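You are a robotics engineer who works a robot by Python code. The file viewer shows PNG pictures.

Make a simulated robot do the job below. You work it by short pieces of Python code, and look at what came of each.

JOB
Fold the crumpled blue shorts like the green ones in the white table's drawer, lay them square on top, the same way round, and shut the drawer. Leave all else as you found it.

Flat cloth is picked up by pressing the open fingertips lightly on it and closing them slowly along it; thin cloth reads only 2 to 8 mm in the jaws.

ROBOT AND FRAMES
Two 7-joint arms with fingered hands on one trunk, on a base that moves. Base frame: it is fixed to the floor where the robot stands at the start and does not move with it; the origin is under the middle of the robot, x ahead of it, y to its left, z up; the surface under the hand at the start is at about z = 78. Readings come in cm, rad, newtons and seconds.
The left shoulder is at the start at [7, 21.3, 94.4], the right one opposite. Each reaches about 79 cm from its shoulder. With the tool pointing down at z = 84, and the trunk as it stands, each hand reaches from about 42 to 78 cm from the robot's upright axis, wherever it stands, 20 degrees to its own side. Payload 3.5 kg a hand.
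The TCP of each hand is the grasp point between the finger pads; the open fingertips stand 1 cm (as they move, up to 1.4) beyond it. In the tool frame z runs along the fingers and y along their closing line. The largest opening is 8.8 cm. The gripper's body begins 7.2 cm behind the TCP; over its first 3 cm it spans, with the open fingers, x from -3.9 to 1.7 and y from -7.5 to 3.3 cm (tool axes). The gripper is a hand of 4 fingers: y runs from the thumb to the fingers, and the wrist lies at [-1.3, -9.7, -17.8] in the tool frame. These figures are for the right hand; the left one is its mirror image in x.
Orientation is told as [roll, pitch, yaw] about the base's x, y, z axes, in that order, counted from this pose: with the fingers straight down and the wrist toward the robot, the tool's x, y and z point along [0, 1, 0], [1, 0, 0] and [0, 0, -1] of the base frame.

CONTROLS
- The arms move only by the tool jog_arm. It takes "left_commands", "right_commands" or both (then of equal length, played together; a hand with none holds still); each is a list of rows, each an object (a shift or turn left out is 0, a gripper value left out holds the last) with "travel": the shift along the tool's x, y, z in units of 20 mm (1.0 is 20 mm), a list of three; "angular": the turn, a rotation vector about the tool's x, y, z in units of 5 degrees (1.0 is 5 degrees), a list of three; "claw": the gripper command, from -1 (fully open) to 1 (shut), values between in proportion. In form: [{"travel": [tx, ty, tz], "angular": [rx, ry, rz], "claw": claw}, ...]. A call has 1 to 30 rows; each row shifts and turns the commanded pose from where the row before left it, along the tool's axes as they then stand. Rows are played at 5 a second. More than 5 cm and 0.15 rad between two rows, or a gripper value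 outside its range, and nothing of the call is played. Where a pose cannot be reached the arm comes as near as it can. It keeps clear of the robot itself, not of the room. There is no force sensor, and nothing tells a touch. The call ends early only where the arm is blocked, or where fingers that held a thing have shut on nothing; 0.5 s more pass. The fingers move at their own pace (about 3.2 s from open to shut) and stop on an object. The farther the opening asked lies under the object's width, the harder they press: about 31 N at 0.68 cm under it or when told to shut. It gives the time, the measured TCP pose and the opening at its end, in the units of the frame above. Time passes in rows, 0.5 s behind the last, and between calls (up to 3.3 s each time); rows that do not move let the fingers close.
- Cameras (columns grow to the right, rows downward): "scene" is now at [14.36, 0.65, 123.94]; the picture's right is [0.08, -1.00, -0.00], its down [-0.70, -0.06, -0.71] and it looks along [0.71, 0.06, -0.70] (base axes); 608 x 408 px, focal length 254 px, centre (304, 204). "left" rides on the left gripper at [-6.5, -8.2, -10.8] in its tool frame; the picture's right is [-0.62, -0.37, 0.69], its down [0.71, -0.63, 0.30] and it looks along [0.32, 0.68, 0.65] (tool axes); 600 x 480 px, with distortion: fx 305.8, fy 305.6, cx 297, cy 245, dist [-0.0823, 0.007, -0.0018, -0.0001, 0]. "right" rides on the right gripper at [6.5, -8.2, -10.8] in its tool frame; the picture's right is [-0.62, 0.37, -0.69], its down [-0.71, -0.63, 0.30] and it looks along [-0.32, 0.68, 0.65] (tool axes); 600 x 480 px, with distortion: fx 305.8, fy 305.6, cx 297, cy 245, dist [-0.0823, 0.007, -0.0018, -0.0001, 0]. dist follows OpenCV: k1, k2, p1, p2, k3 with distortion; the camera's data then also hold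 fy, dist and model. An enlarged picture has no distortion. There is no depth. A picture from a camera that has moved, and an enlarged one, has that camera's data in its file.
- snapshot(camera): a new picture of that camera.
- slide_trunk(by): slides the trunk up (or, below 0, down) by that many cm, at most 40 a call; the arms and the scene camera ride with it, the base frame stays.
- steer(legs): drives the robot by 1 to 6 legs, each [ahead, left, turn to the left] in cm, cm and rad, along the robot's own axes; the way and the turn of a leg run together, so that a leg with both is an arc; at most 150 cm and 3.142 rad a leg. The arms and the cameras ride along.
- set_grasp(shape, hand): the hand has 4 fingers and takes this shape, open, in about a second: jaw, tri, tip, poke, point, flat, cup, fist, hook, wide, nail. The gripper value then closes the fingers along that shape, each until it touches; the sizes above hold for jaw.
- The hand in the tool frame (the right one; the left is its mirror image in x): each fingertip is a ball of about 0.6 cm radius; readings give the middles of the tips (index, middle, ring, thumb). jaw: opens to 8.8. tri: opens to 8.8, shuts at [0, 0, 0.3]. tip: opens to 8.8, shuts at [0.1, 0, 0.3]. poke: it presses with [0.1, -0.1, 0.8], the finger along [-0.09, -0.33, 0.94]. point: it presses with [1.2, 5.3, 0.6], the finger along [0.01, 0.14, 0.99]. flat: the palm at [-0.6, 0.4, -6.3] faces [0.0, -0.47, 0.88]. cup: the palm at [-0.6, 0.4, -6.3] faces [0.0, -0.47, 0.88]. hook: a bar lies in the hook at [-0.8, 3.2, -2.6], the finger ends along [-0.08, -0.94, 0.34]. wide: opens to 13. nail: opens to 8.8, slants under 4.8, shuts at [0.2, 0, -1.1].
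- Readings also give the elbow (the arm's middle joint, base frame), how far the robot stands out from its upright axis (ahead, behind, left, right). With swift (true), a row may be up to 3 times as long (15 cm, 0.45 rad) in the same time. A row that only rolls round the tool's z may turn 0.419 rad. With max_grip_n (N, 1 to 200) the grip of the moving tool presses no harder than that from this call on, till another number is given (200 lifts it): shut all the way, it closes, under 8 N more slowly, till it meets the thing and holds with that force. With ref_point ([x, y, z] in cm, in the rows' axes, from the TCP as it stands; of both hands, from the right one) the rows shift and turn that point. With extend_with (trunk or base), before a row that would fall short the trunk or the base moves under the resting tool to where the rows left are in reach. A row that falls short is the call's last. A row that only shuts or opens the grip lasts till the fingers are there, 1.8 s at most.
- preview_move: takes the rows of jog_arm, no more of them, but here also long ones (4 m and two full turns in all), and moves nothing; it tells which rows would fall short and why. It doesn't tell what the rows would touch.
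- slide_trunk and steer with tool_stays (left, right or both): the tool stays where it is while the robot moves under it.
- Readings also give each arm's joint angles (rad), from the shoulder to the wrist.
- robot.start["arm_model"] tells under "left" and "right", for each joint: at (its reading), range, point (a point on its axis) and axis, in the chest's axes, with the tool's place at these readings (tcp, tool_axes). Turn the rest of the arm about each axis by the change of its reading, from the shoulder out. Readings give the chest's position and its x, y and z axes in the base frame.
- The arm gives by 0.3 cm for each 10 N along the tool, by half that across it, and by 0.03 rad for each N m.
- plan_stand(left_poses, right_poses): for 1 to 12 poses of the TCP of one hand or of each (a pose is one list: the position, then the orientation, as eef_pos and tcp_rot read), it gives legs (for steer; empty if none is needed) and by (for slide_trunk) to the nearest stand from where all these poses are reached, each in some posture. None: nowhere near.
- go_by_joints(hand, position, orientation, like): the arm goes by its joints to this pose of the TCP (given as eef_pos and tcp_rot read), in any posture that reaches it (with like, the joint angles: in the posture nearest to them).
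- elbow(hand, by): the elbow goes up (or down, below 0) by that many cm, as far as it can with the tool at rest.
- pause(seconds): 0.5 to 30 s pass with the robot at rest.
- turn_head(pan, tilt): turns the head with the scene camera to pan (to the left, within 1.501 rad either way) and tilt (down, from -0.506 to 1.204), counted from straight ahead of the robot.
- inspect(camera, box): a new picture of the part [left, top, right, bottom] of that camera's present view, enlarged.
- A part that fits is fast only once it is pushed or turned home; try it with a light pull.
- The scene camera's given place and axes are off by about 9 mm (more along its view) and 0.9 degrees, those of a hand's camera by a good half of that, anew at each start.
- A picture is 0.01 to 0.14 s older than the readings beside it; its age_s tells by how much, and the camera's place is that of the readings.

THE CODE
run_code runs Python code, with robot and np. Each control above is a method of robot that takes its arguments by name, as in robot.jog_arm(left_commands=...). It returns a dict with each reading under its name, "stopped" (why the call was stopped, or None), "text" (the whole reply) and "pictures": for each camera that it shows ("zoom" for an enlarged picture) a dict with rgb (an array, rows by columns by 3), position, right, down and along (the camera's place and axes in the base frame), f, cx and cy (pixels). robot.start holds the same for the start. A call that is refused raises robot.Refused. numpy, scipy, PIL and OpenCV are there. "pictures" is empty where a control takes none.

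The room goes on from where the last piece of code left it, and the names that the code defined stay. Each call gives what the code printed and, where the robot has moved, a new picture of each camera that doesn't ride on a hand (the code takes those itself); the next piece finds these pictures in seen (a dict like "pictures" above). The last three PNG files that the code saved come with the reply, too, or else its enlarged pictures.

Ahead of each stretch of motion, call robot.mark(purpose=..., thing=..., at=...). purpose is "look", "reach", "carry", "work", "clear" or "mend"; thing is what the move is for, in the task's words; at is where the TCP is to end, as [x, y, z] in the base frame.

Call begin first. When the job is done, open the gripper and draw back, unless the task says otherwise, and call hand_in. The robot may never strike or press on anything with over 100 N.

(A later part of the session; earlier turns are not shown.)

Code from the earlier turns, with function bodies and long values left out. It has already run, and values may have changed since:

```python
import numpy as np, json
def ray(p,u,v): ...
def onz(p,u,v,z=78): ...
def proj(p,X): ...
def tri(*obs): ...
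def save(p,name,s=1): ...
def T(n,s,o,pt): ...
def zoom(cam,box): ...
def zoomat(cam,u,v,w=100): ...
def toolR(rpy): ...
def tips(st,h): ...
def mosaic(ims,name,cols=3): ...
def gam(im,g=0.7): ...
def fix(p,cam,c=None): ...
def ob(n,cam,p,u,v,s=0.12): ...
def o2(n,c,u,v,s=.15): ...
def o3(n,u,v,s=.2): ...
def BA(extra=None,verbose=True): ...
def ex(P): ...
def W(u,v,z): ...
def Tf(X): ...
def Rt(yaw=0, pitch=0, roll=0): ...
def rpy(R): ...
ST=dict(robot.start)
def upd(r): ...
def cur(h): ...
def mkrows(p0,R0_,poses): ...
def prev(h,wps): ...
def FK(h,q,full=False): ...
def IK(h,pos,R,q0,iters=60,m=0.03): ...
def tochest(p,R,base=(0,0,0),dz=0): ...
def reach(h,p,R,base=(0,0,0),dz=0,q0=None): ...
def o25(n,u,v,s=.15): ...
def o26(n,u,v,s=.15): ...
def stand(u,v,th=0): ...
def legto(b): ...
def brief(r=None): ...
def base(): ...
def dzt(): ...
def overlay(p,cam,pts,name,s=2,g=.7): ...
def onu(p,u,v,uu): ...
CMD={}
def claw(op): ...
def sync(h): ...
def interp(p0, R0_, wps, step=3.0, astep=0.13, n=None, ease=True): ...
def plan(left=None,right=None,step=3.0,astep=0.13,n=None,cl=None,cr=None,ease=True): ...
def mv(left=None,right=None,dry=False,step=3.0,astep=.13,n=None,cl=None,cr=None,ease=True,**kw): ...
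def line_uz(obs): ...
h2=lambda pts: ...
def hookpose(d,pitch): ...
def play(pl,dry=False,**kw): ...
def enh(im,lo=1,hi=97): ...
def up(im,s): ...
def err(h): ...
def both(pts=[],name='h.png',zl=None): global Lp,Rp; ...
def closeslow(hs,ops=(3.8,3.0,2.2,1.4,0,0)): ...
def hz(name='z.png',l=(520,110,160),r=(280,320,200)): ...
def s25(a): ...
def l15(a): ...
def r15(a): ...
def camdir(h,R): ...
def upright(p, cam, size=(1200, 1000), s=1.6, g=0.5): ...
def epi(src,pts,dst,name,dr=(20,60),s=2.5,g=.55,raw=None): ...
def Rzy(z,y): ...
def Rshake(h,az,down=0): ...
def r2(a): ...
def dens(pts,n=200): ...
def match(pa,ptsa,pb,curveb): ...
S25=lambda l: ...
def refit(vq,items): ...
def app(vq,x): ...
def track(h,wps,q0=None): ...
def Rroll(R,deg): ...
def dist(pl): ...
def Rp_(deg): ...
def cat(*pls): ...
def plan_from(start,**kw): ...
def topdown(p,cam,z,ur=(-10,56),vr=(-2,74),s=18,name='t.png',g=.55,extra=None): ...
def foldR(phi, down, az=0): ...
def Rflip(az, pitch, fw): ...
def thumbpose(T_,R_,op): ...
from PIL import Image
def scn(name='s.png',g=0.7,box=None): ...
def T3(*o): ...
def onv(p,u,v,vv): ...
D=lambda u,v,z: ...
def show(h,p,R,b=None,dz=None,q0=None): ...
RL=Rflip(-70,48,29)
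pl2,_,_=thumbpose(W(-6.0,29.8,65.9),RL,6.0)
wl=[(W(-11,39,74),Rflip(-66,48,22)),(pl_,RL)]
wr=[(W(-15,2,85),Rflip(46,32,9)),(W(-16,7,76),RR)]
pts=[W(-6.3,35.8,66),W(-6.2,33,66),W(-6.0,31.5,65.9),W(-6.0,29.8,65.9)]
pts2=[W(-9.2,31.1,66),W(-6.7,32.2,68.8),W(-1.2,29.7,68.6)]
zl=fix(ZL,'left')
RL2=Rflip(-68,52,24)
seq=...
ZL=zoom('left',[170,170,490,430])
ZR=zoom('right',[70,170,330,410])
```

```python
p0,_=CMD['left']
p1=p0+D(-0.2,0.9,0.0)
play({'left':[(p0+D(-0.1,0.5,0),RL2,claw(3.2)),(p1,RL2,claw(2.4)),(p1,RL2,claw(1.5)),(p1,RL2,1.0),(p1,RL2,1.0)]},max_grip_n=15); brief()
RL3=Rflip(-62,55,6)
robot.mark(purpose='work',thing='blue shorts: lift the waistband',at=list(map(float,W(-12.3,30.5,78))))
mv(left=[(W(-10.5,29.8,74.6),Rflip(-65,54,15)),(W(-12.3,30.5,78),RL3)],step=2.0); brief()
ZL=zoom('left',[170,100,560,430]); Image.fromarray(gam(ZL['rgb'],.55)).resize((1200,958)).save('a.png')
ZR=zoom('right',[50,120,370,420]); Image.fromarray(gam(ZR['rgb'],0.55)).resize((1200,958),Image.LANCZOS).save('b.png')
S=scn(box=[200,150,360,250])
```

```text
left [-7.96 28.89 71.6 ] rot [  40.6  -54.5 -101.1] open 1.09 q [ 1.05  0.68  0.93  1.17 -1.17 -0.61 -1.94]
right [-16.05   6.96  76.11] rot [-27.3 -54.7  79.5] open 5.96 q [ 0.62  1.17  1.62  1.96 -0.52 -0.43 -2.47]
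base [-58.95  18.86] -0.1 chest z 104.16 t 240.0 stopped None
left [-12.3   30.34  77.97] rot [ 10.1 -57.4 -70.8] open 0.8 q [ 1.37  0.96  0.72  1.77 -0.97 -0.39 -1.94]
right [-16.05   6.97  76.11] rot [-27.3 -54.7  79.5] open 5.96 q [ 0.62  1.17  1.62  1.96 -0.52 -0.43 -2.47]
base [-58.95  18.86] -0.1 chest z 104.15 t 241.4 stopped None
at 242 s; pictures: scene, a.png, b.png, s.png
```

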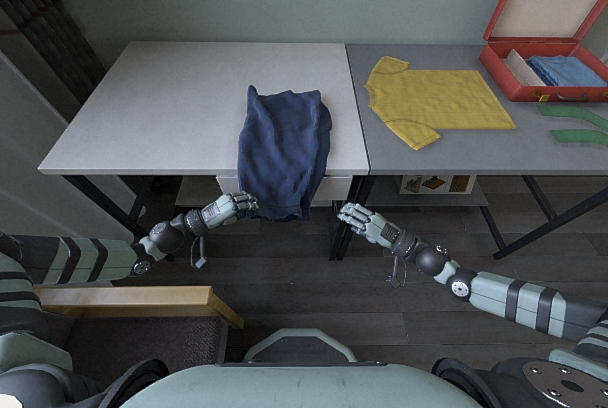

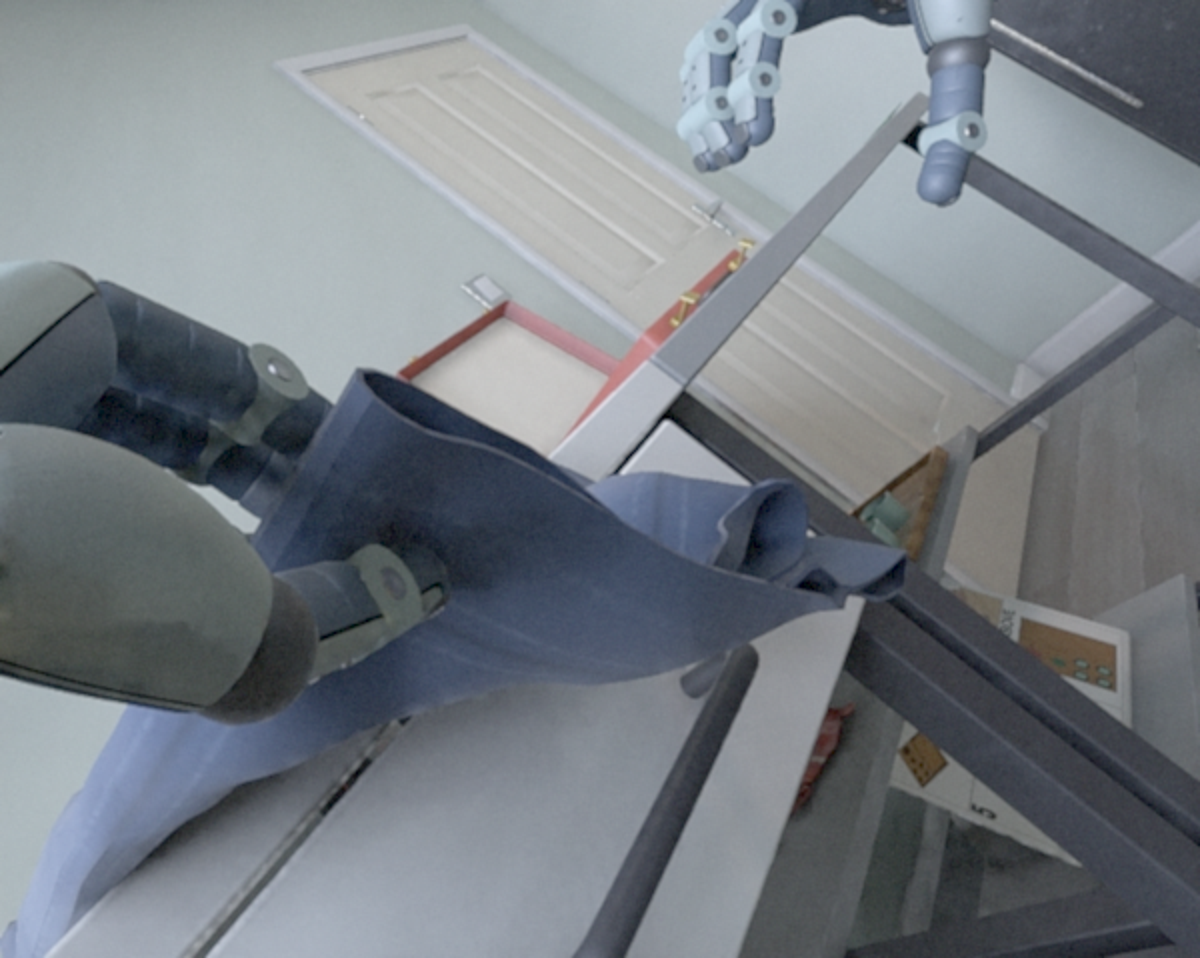

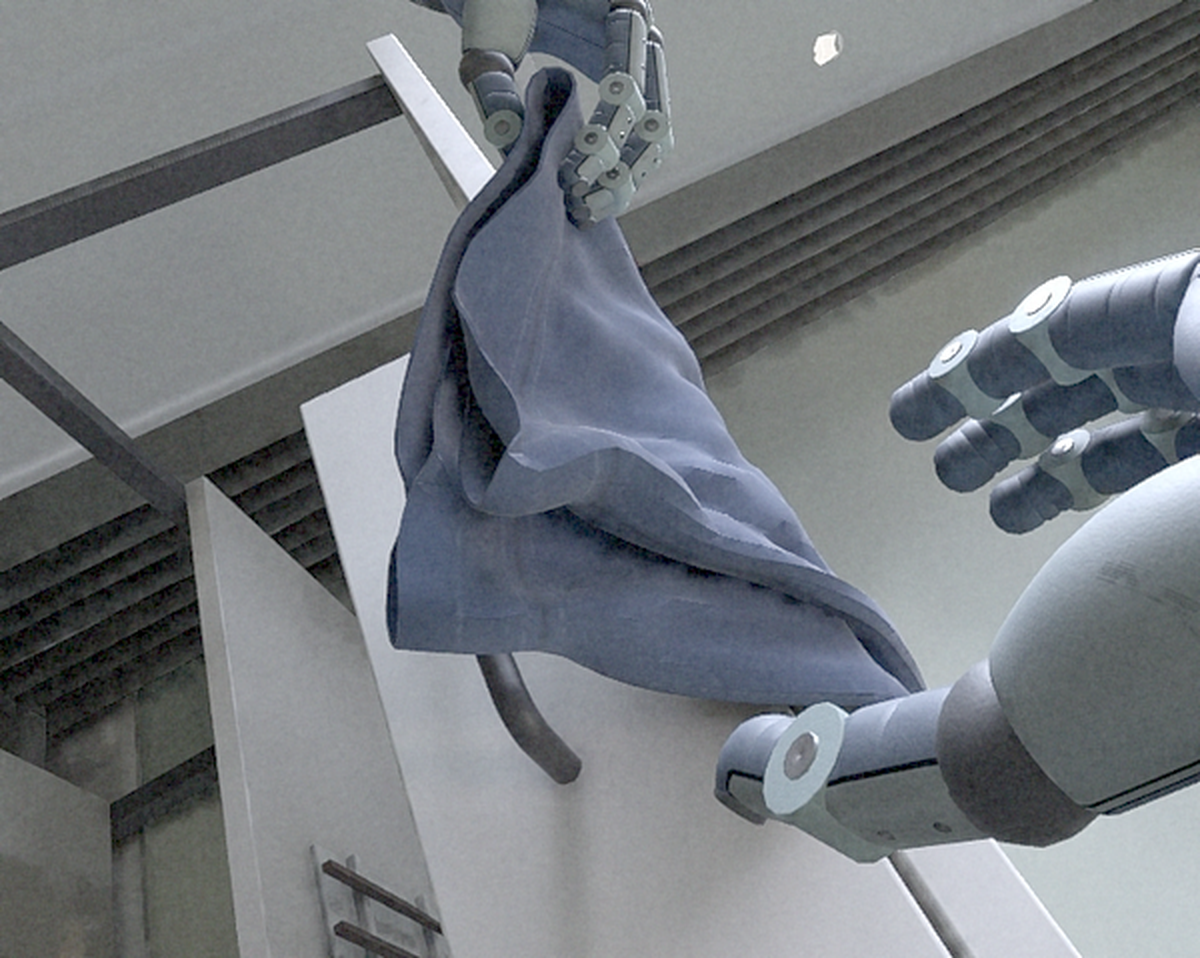

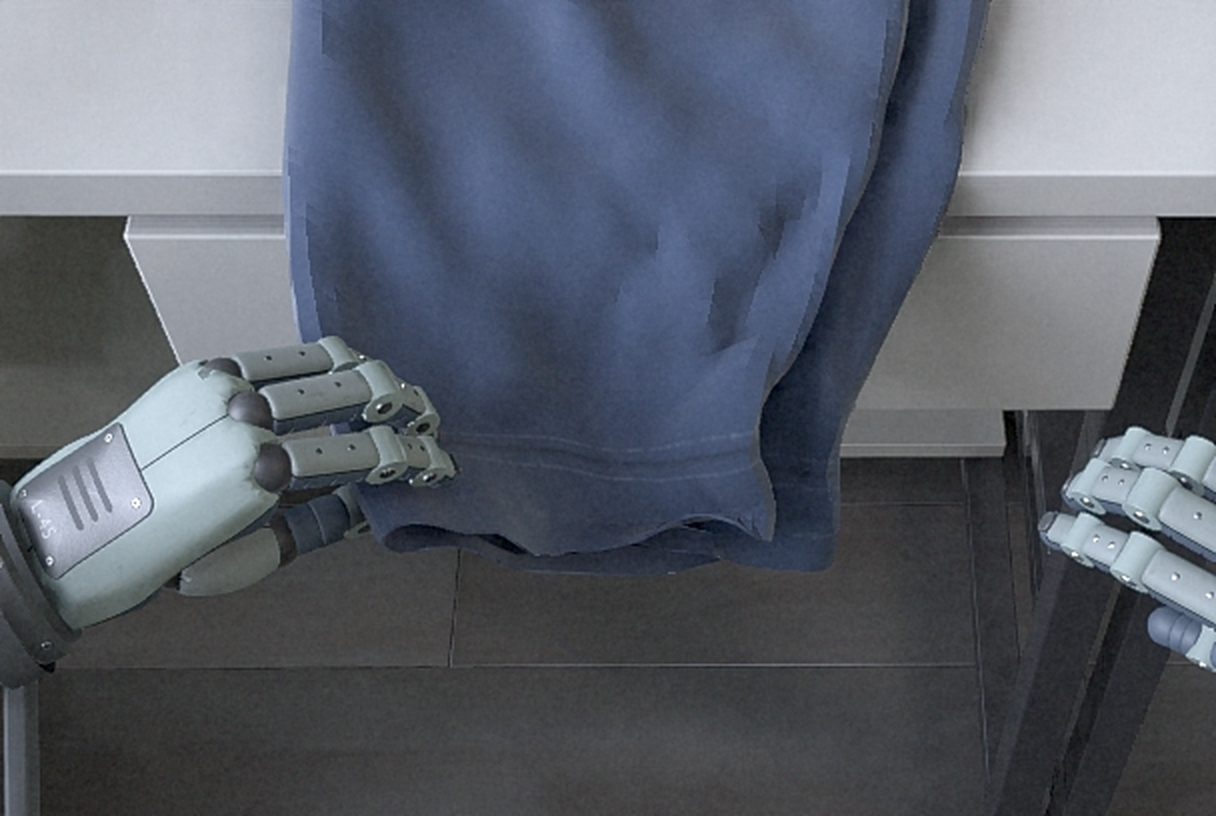

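```python
z2=fix(S,'scene');zl=fix(ZL,'left');zr=fix(ZR,'right')
print('C1',T3((z2,768,538),(zr,510,465)))
print('C1 under',T3((z2,775,520),(zr,485,512)))
print('C1 seam',T3((z2,757,435),(zr,615,450)))
print('C2',T3((z2,828,568),(zr,392,645)),T3((zl,905,555),(zr,388,625)))
print('C2 under',T3((zl,888,598),(zr,396,648)))
print('C2 seam',T3((z2,836,480),(zr,530,650)))
print('bottom kink',T3((z2,715,560),(zr,410,485)))
print('handle post',Tf(onu(zr,570/2,772/2,-1.2)))
```

```text
C1 (array([-11.6,  18.7,  71.3]), array([0.02, 0.02]))
C1 under (array([-10.4,  18.5,  70.2]), array([0.2, 0.2]))
C1 seam (array([-9.2, 19.3, 74. ]), array([0.3, 0.3]))
C2 (array([-10.3,  16.4,  66.9]), array([0.06, 0.06])) (array([-10.3,  16.5,  67.9]), array([0.85, 0.85]))
C2 under (array([-9.1, 17. , 67.4]), array([0.76, 0.76]))
C2 seam (array([-7.8, 16. , 69.2]), array([0.11, 0.11]))
bottom kink (array([-11. ,  20.6,  68.7]), array([0.03, 0.03]))
handle post [-1.2  16.07 67.79]
at 242 s; pictures: none, as the robot has not moved
```

```python
def ftips(p,R,op,h):
    sg=1 if h=='right' else -1
    y=op/2+0.6
    return np.array([p+R@np.array([sg*x,y,0.25]) for x in(0.5,-0.9,-2.3)])
RR1=Rflip(62,66,24); RR2=Rflip(62,60,15); RR3=Rflip(62,55,6)
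seqR=[(W(-10.5,10,67.5),Rflip(60,60,22),8.0),(W(-8.2,15,65.7),RR1,8.4),(W(-7.6,19.3,65.9),RR1,8.4),(W(-8.6,19.8,68),RR1,8.2),(W(-10.3,19.6,71),RR2,7.0),(W(-12.0,18.9,74.2),RR3,5.0)]
q=None
for T_,R_,op in seqR:
    p,_,_=thumbpose(T_,R_,op); q=show('right',p,R_,q0=q); print('   ',Tf(ftips(p,R_,op,'right')).round(1).tolist())
wr=[thumbpose(*s)[:2] for s in seqR]
print(mv(right=wr,dry=True))
```

```text
right [-11.1  11.8  71.7] q [ 0.57  0.74  1.7   1.38 -0.66 -0.8  -2.39] e 0.02 wrist [-19.7  -6.4  68.8] cam [-21.9   3.4  65.5] y [-0.09  0.43  0.9 ]
    [[-11.8, 14.2, 75.6], [-10.7, 13.5, 76.1], [-9.6, 12.8, 76.5]]
right [-9.3 16.5 70.2] q [ 0.56  0.46  1.79  1.03 -0.68 -1.03 -2.36] e 0.01 wrist [-16.3  -2.   65.3] cam [-19.    7.9  62.5] y [-0.2   0.36  0.91]
    [[-10.5, 18.6, 74.3], [-9.4, 18.0, 74.8], [-8.3, 17.3, 75.3]]
right [-8.7 20.8 70.4] q [ 0.59  0.37  1.75  1.   -0.66 -0.97 -2.41] e 0.01 wrist [-15.7   2.3  65.5] cam [-18.4  12.2  62.7] y [-0.2   0.36  0.91]
    [[-9.9, 22.9, 74.5], [-8.8, 22.3, 75.0], [-7.7, 21.6, 75.5]]
right [-9.7 21.2 72.4] q [ 0.62  0.45  1.69  1.16 -0.67 -0.86 -2.43] e 0.01 wrist [-16.7   2.8  67.5] cam [-19.4  12.6  64.7] y [-0.2   0.36  0.91]
    [[-10.9, 23.4, 76.4], [-9.8, 22.7, 76.9], [-8.6, 22.0, 77.4]]
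right [-10.5  21.2  74.8] q [ 0.74  0.63  1.57  1.52 -0.56 -0.49 -2.38] e 0.0 wrist [-18.7   2.7  73.1] cam [-21.7  12.3  70.1] y [0.   0.44 0.9 ]
    [[-10.7, 23.4, 78.3], [-9.6, 22.7, 78.6], [-8.4, 22.1, 78.9]]
right [-11.6  20.2  77. ] q [ 0.83  0.77  1.56  1.78 -0.4  -0.23 -2.27] e 0.02 wrist [-20.1   1.8  78.4] cam [-23.6  11.3  75.2] y [0.18 0.51 0.84]
    [[-11.3, 22.2, 79.4], [-10.1, 21.6, 79.6], [-8.9, 20.9, 79.7]]
every row is in reach
at 242 s; pictures: scene
```

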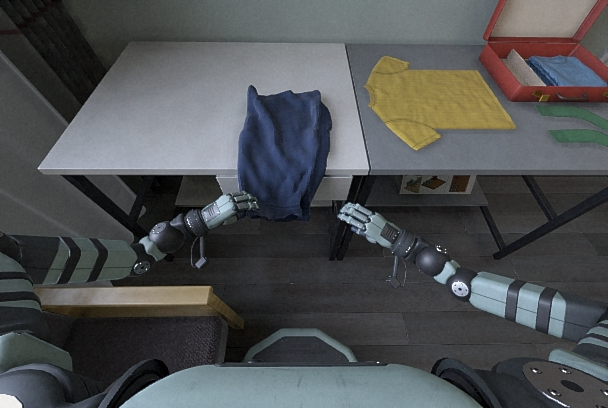

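```python
RR1=Rflip(62,67,29)
robot.mark(purpose='reach',thing='blue shorts, both waist corners',at=list(map(float,W(-11.6,19.8,77))))
wr=[thumbpose(W(-11.5,9,68),Rflip(60,60,24),8.0)[:2],thumbpose(W(-8.6,14,65.6),RR1,8.8)[:2],thumbpose(W(-8.1,17.4,65.9),RR1,8.8)[:2]]
mv(right=wr,step=2.5,cr=-1.0); brief()
print(Tf(tips(ST,'right')))
ZL=zoom('left',[250,150,600,430]); Image.fromarray(gam(ZL['rgb'],.55)).resize((1200,958)).save('a.png')
ZR=zoom('right',[120,150,440,440]); Image.fromarray(gam(ZR['rgb'],0.55)).resize((1200,958),Image.LANCZOS).save('b.png')
S=scn(box=[200,150,360,250])
```

```text
left [-12.25  30.39  77.97] rot [ 10.  -57.4 -70.1] open 0.8 q [ 1.37  0.96  0.72  1.77 -0.97 -0.38 -1.95]
right [-9.76 18.9  70.52] rot [-72.7 -63.4 129.5] open 8.21 q [ 0.56  0.41  1.75  1.   -0.75 -1.06 -2.42]
base [-58.95  18.86] -0.1 chest z 104.17 t 244.3 stopped None
[[-11.44  20.98  74.74]
 [-10.31  20.5   75.37]
 [ -9.35  19.57  75.95]
 [ -8.26  17.3   65.98]]
at 244 s; pictures: scene, a.png, b.png, s.png
```

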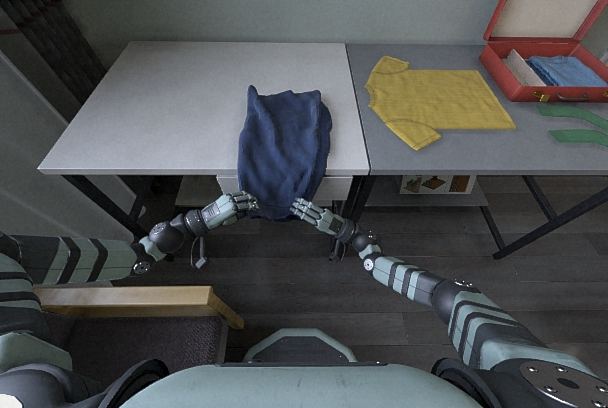

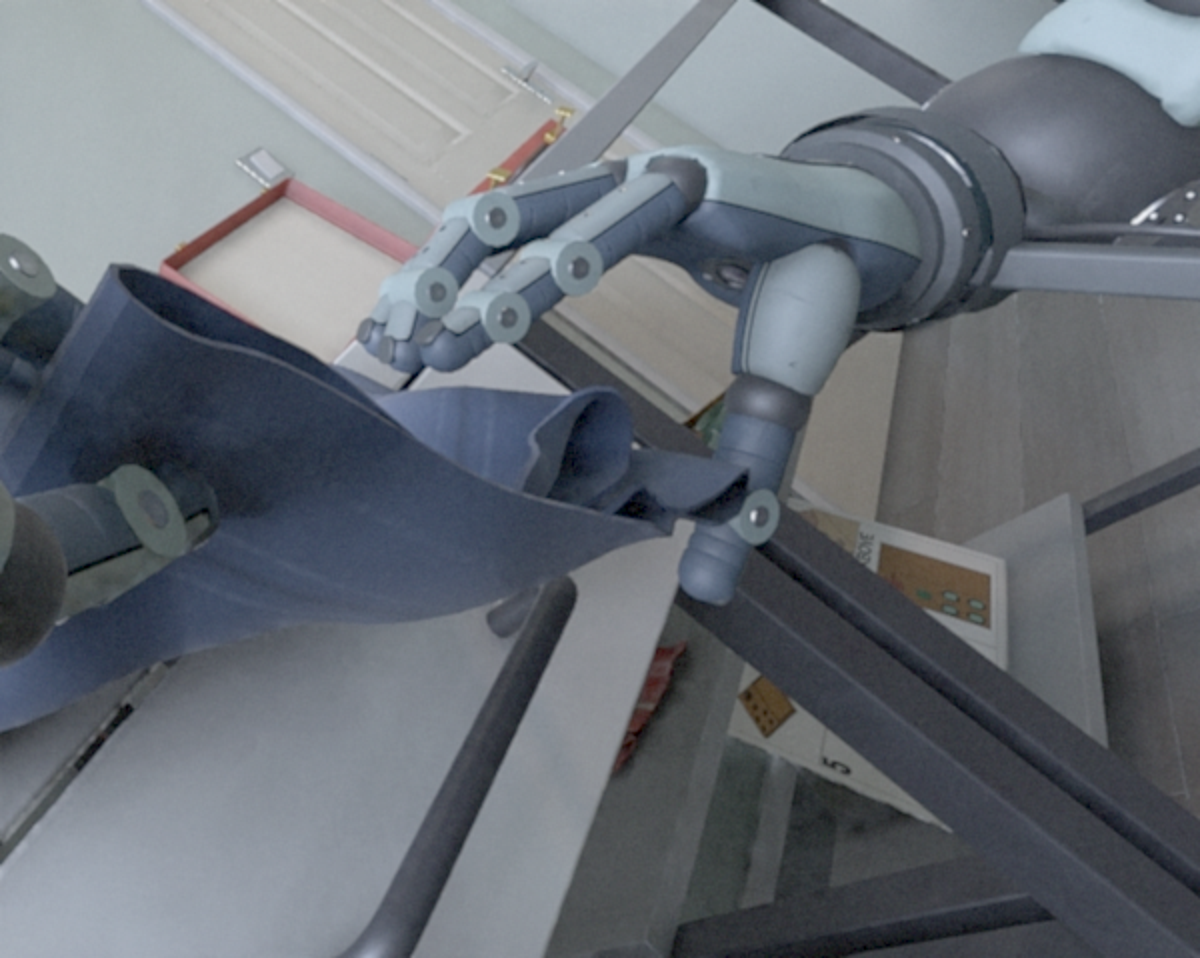

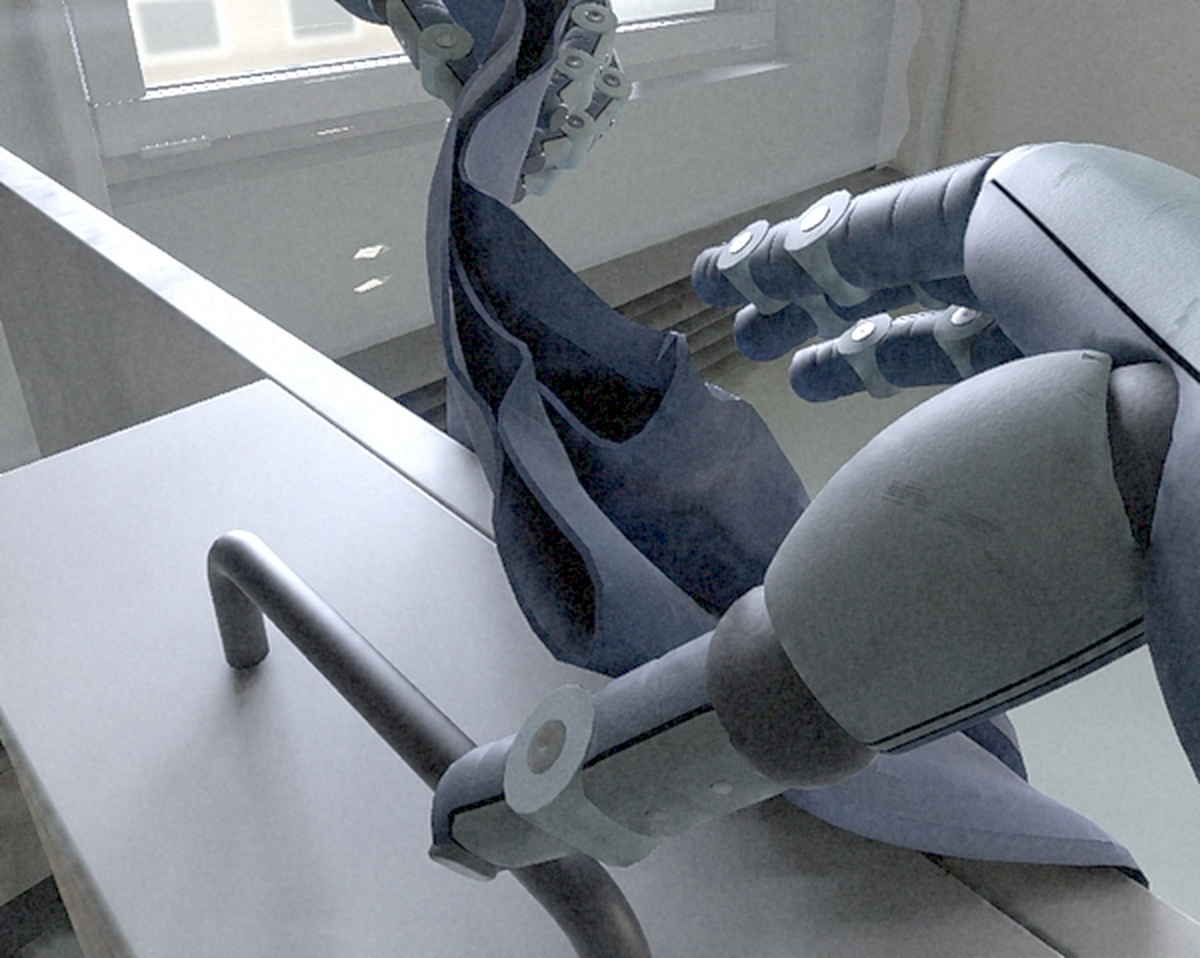

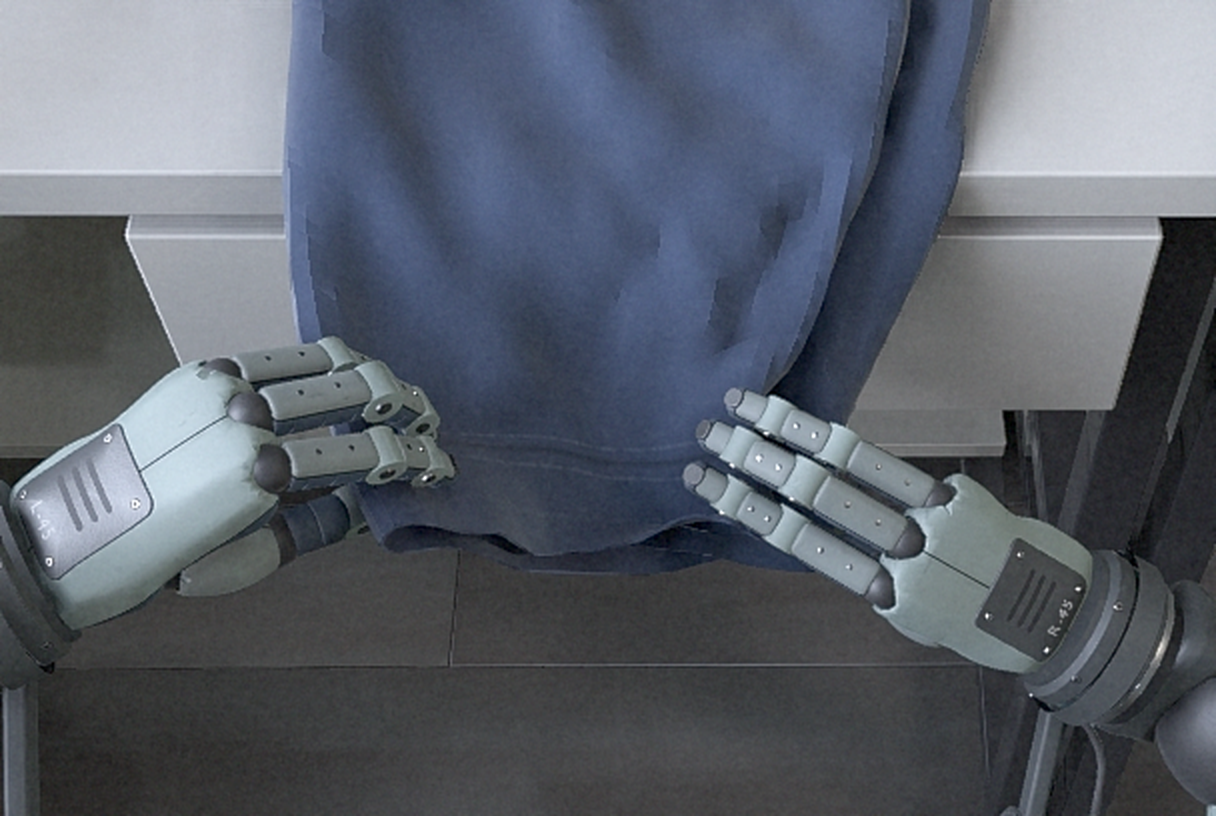

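```python
def fingerpose(F,R_,op): return (F-R_@np.array([0,(op/2+0.6),0.25]),R_,claw(op))
seq=[fingerpose(W(-10.9,21.2,75.0),RR1,7.4),fingerpose(W(-10.8,21.4,74.9),RR1,6.2),fingerpose(W(-10.8,21.4,74.9),Rflip(62,66,27),5.0),
     fingerpose(W(-10.9,21.3,75.0),Rflip(62,65,25),3.9),fingerpose(W(-11.0,21.2,75.2),Rflip(62,64,23),2.8)]
play({'right':seq},max_grip_n=15); brief()
print(Tf(tips(ST,'right')))
ZL=zoom('left',[250,150,600,430]); Image.fromarray(gam(ZL['rgb'],.55)).resize((1200,958)).save('a.png')
ZR=zoom('right',[120,150,440,440]); Image.fromarray(gam(ZR['rgb'],0.55)).resize((1200,958),Image.LANCZOS).save('b.png')
S=scn(box=[200,150,360,250])
```

```text
left [-12.26  30.4   77.95] rot [  9.9 -57.4 -70.1] open 0.8 q [ 1.35  0.97  0.75  1.77 -0.95 -0.39 -1.96]
right [-10.9   20.23  73.5 ] rot [-55.5 -65.  113. ] open 2.98 q [ 0.64  0.58  1.63  1.37 -0.65 -0.73 -2.47]
base [-58.95  18.86] -0.1 chest z 104.21 t 245.8 stopped None
[[-11.46  21.6   75.04]
 [-10.21  20.91  75.69]
 [ -9.29  20.1   76.27]
 [-10.41  19.57  71.39]]
at 246 s; pictures: scene, a.png, b.png, s.png
```

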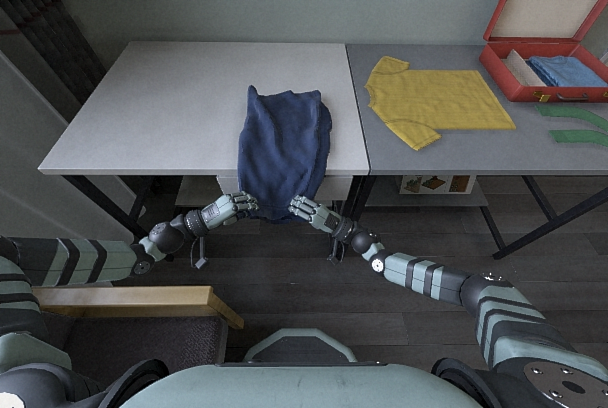

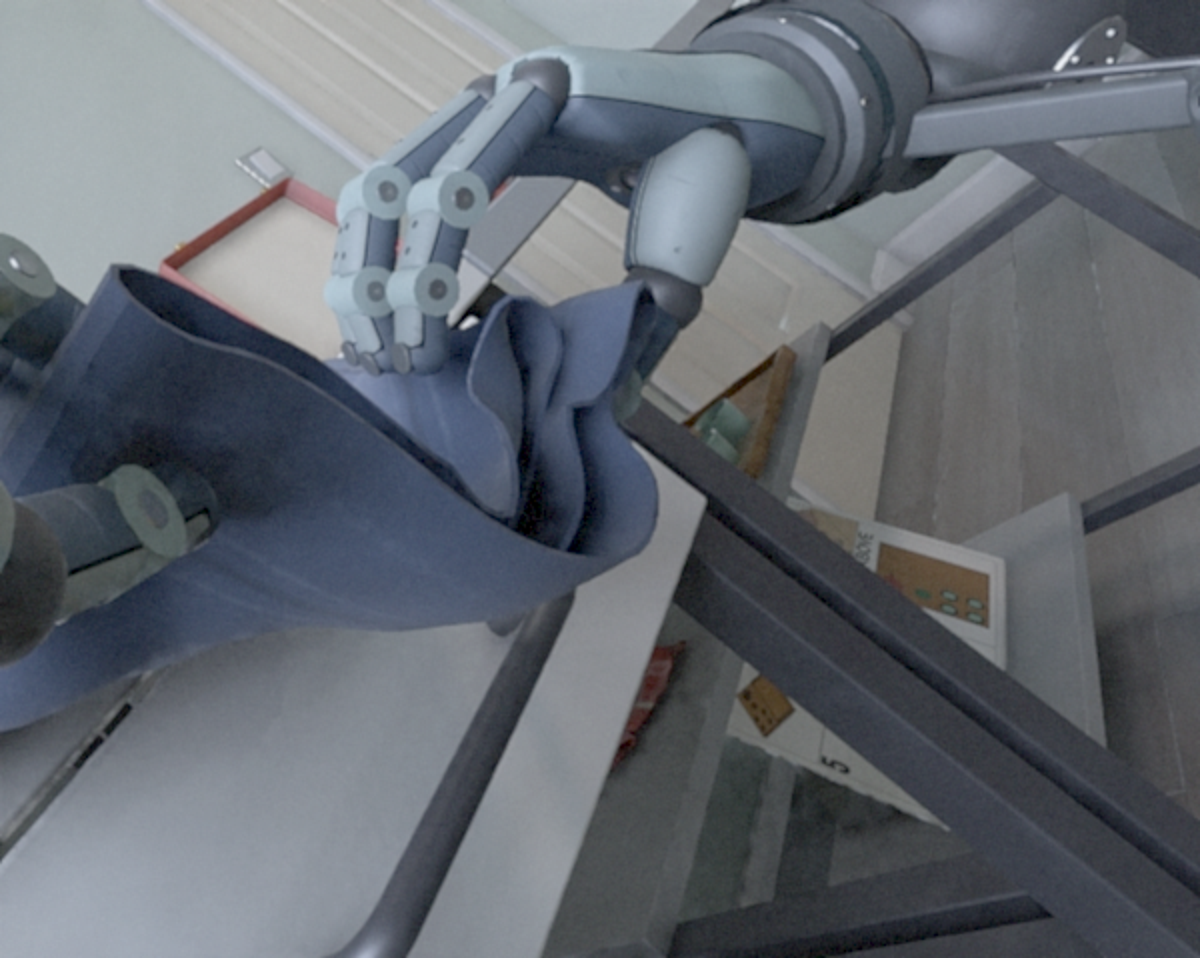

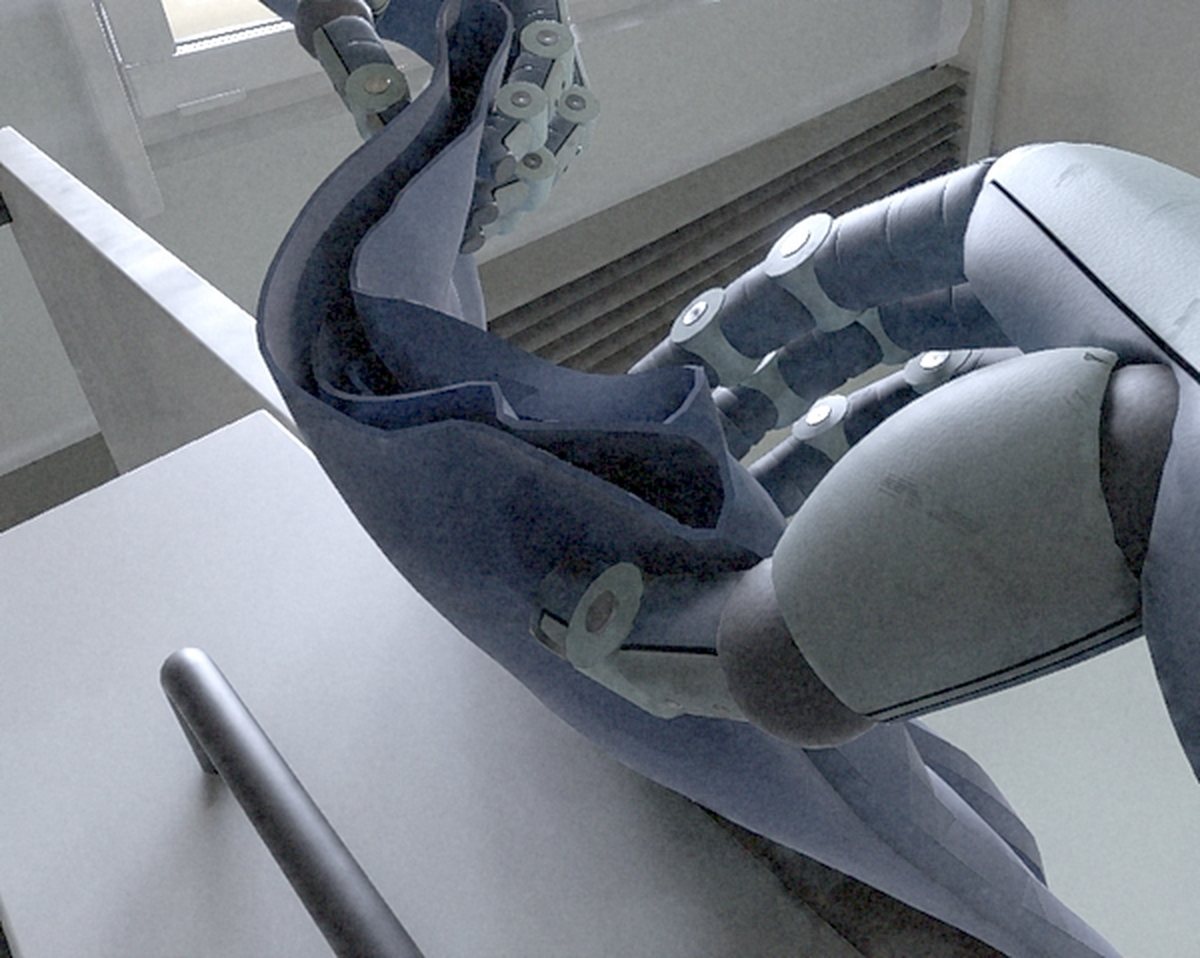

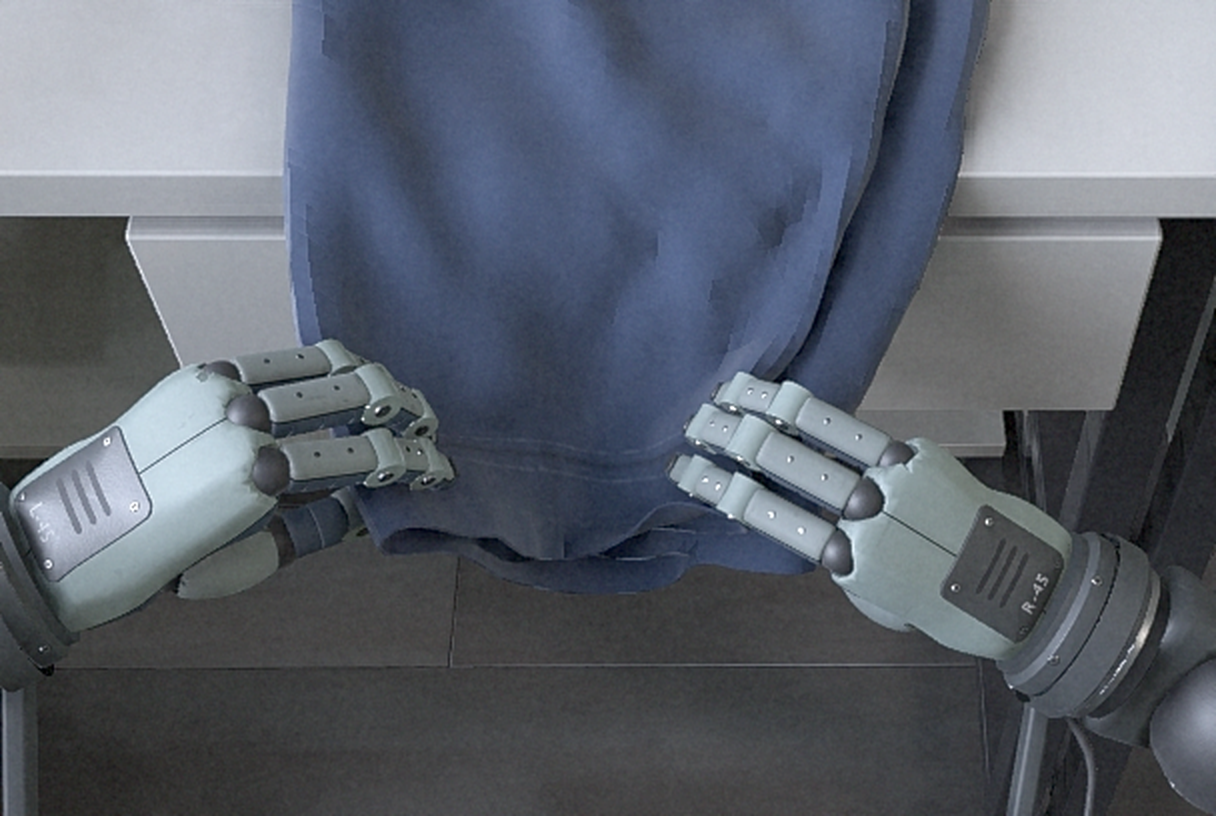

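```python
Rr=Rflip(62,63,21)
seq=[fingerpose(W(-11.0,21.1,75.3),Rr,1.9),fingerpose(W(-11.1,21.0,75.4),Rr,1.2)]
pe=seq[-1][0]
play({'right':seq+[(pe,Rr,1.0),(pe,Rr,1.0)]},max_grip_n=15); brief()
robot.mark(purpose='work',thing='blue shorts: lift the waistband',at=list(map(float,W(-12.4,19.2,77.4))))
mv(right=[(W(-12.4,19.2,77.4),Rflip(62,55,6))],step=2.0); brief()
both(); S=scn(box=[190,70,400,240])
def seqIK(h,poses,b,dz,q0=None,verbose=True):
    q=ST[h+'_joint angles'] if q0 is None else q0; out=[]
    for k,(p,R) in enumerate(poses):
        q,e=reach(h,p,R,b[k] if isinstance(b,list) else b,dz[k] if isinstance(dz,list) else dz,q); out.append((q,e))
        if verbose: print(h,Tf(p).round(0),q.round(2),round(e,1))
    return out
path=[(-12,82,-8),(-7,92,-30),(0,103,-50),(7,112,-65),(12,116,-75),(5,110,-70),(0,103,-75),(8,100,-90),(16,94,-105),(24,85,-120)]
for bu,cz in [(-42,114),(-42,124)]:
    print(bu,cz)
    for h,sg,v in(('left',-1,34),('right',1,22.8)):
        bs=[stand(-59,19),stand(-55,19),stand(-48,19)]+[stand(bu,19)]*7
        seqIK(h,[(W(u,v,z),Rflip(sg*62,55,f)) for u,z,f in path],bs,cz-94.37)
```

```text
left [-12.28  30.43  77.93] rot [ 10.  -57.4 -70.1] open 0.8 q [ 1.35  0.97  0.75  1.77 -0.95 -0.39 -1.96]
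right [-11.12  20.32  74.49] rot [-49.3 -65.4 106.7] open 1.3 q [ 0.66  0.62  1.61  1.47 -0.62 -0.65 -2.47]
base [-58.95  18.86] -0.1 chest z 104.21 t 247.7 stopped None
left [-12.29  30.43  77.94] rot [  9.9 -57.4 -70.1] open 0.8 q [ 1.35  0.97  0.75  1.78 -0.95 -0.39 -1.96]
right [-12.48  19.19  77.5 ] rot [ -9.7 -57.5  70.2] open 0.69 q [ 0.81  0.83  1.57  1.85 -0.4  -0.23 -2.29]
base [-58.95  18.86] -0.1 chest z 104.21 t 249.9 stopped None
-42 114
left [-12.  34.  82.] [ 1.24  0.93  0.79  1.54 -0.93 -0.48 -1.65] 0.0
left [-7. 34. 92.] [ 1.75  1.1   0.7   1.82 -0.44 -0.43 -1.29] 0.0
left [  0.  34. 103.] [ 2.15  1.13  0.75  1.87 -0.02 -0.56 -0.82] 0.0
left [  7.  34. 112.] [ 2.29  1.03  0.85  1.71  0.15 -0.8  -0.45] 0.0
left [ 12.  34. 116.] [ 2.19  0.81  0.94  1.33  0.14 -1.06 -0.24] 0.0
left [  5.  34. 110.] [ 2.3   1.06  0.81  1.78  0.16 -0.79 -0.41] 0.0
left [  0.  34. 103.] [ 2.27  1.18  0.7   1.97  0.19 -0.69 -0.51] 0.0
left [  8.  34. 100.] [ 1.95  0.87  0.79  1.48 -0.01 -0.96 -0.23] 0.0
left [16. 34. 94.] [ 1.49  0.45  1.02  0.56 -0.05 -1.46 -0.02] 0.0
left [24. 34. 85.] [ 1.33  0.39  1.07  0.46  0.   -1.37  0.1 ] 8.7
right [-12.  23.  82.] [ 0.79  0.67  1.57  1.67 -0.32 -0.18 -2.1 ] 0.0
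right [-7. 23. 92.] [ 1.06  0.77  1.7   1.89  0.09  0.04 -1.52] 0.0
right [ -0.  23. 103.] [ 1.36  0.76  1.84  1.91  0.51 -0.03 -0.89] 0.0
right [  7.  23. 112.] [ 1.59  0.66  1.92  1.72  0.78 -0.27 -0.55] 0.0
right [ 12.  23. 116.] [ 1.74  0.47  1.86  1.28  0.91 -0.53 -0.55] 0.0
right [  5.  23. 110.] [ 1.52  0.68  1.96  1.79  0.8  -0.25 -0.48] 0.0
right [ -0.  23. 103.] [ 1.34  0.77  1.93  2.01  0.72 -0.13 -0.45] 0.0
right [  8.  23. 100.] [ 1.38  0.56  1.84  1.46  0.81 -0.45 -0.51] 0.0
right [16. 23. 94.] [ 1.47  0.05  1.35  0.39  0.73 -1.17 -0.54] 0.0
right [24. 23. 85.] [ 1.34  0.11  1.11  0.46  0.   -1.14  0.23] 8.0
-42 124
left [-12.  34.  82.] [ 0.82  0.68  1.01  0.96 -1.13 -0.61 -1.47] 0.0
left [-7. 34. 92.] [ 1.41  0.91  0.71  1.54 -0.72 -0.46 -1.29] 0.0
left [  0.  34. 103.] [ 1.89  1.03  0.64  1.77 -0.3  -0.52 -0.92] 0.0
left [  7.  34. 112.] [ 2.13  1.    0.69  1.73 -0.06 -0.7  -0.56] 0.0
left [ 12.  34. 116.] [ 2.05  0.83  0.82  1.4  -0.06 -0.94 -0.3 ] 0.0
left [  5.  34. 110.] [ 2.13  1.02  0.64  1.78 -0.06 -0.7  -0.53] 0.0
left [  0.  34. 103.] [ 2.03  1.07  0.55  1.89 -0.09 -0.61 -0.63] 0.0
left [  8.  34. 100.] [ 1.7   0.79  0.75  1.35 -0.21 -0.92 -0.27] 0.0
left [16. 34. 94.] [ 1.26  0.34  1.07  0.33 -0.   -1.45 -0.2 ] 1.5
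left [24. 34. 85.] [ 1.2   0.38  1.08  0.46  0.   -1.24 -0.01] 11.5
right [-12.  23.  82.] [ 0.64  0.48  1.56  1.25 -0.42 -0.44 -2.12] 0.0
right [-7. 23. 92.] [ 0.89  0.67  1.62  1.65 -0.06 -0.11 -1.69] 0.0
right [ -0.  23. 103.] [ 1.15  0.73  1.75  1.83  0.35 -0.03 -1.13] 0.0
right [  7.  23. 112.] [ 1.37  0.69  1.85  1.75  0.64 -0.18 -0.72] 0.0
right [ 12.  23. 116.] [ 1.52  0.53  1.84  1.38  0.79 -0.43 -0.65] 0.0
right [  5.  23. 110.] [ 1.31  0.7   1.87  1.8   0.66 -0.17 -0.67] 0.0
right [ -0.  23. 103.] [ 1.14  0.76  1.81  1.93  0.57 -0.08 -0.71] 0.0
right [  8.  23. 100.] [ 1.22  0.52  1.75  1.35  0.7  -0.45 -0.69] 0.0
right [16. 23. 94.] [ 1.23 -0.03  1.09  0.2  -0.   -1.25 -0.06] 0.8
right [24. 23. 85.] [ 1.22  0.14  1.1   0.53  0.   -0.93  0.12] 10.6
at 250 s; pictures: scene, h.png, s.png
```

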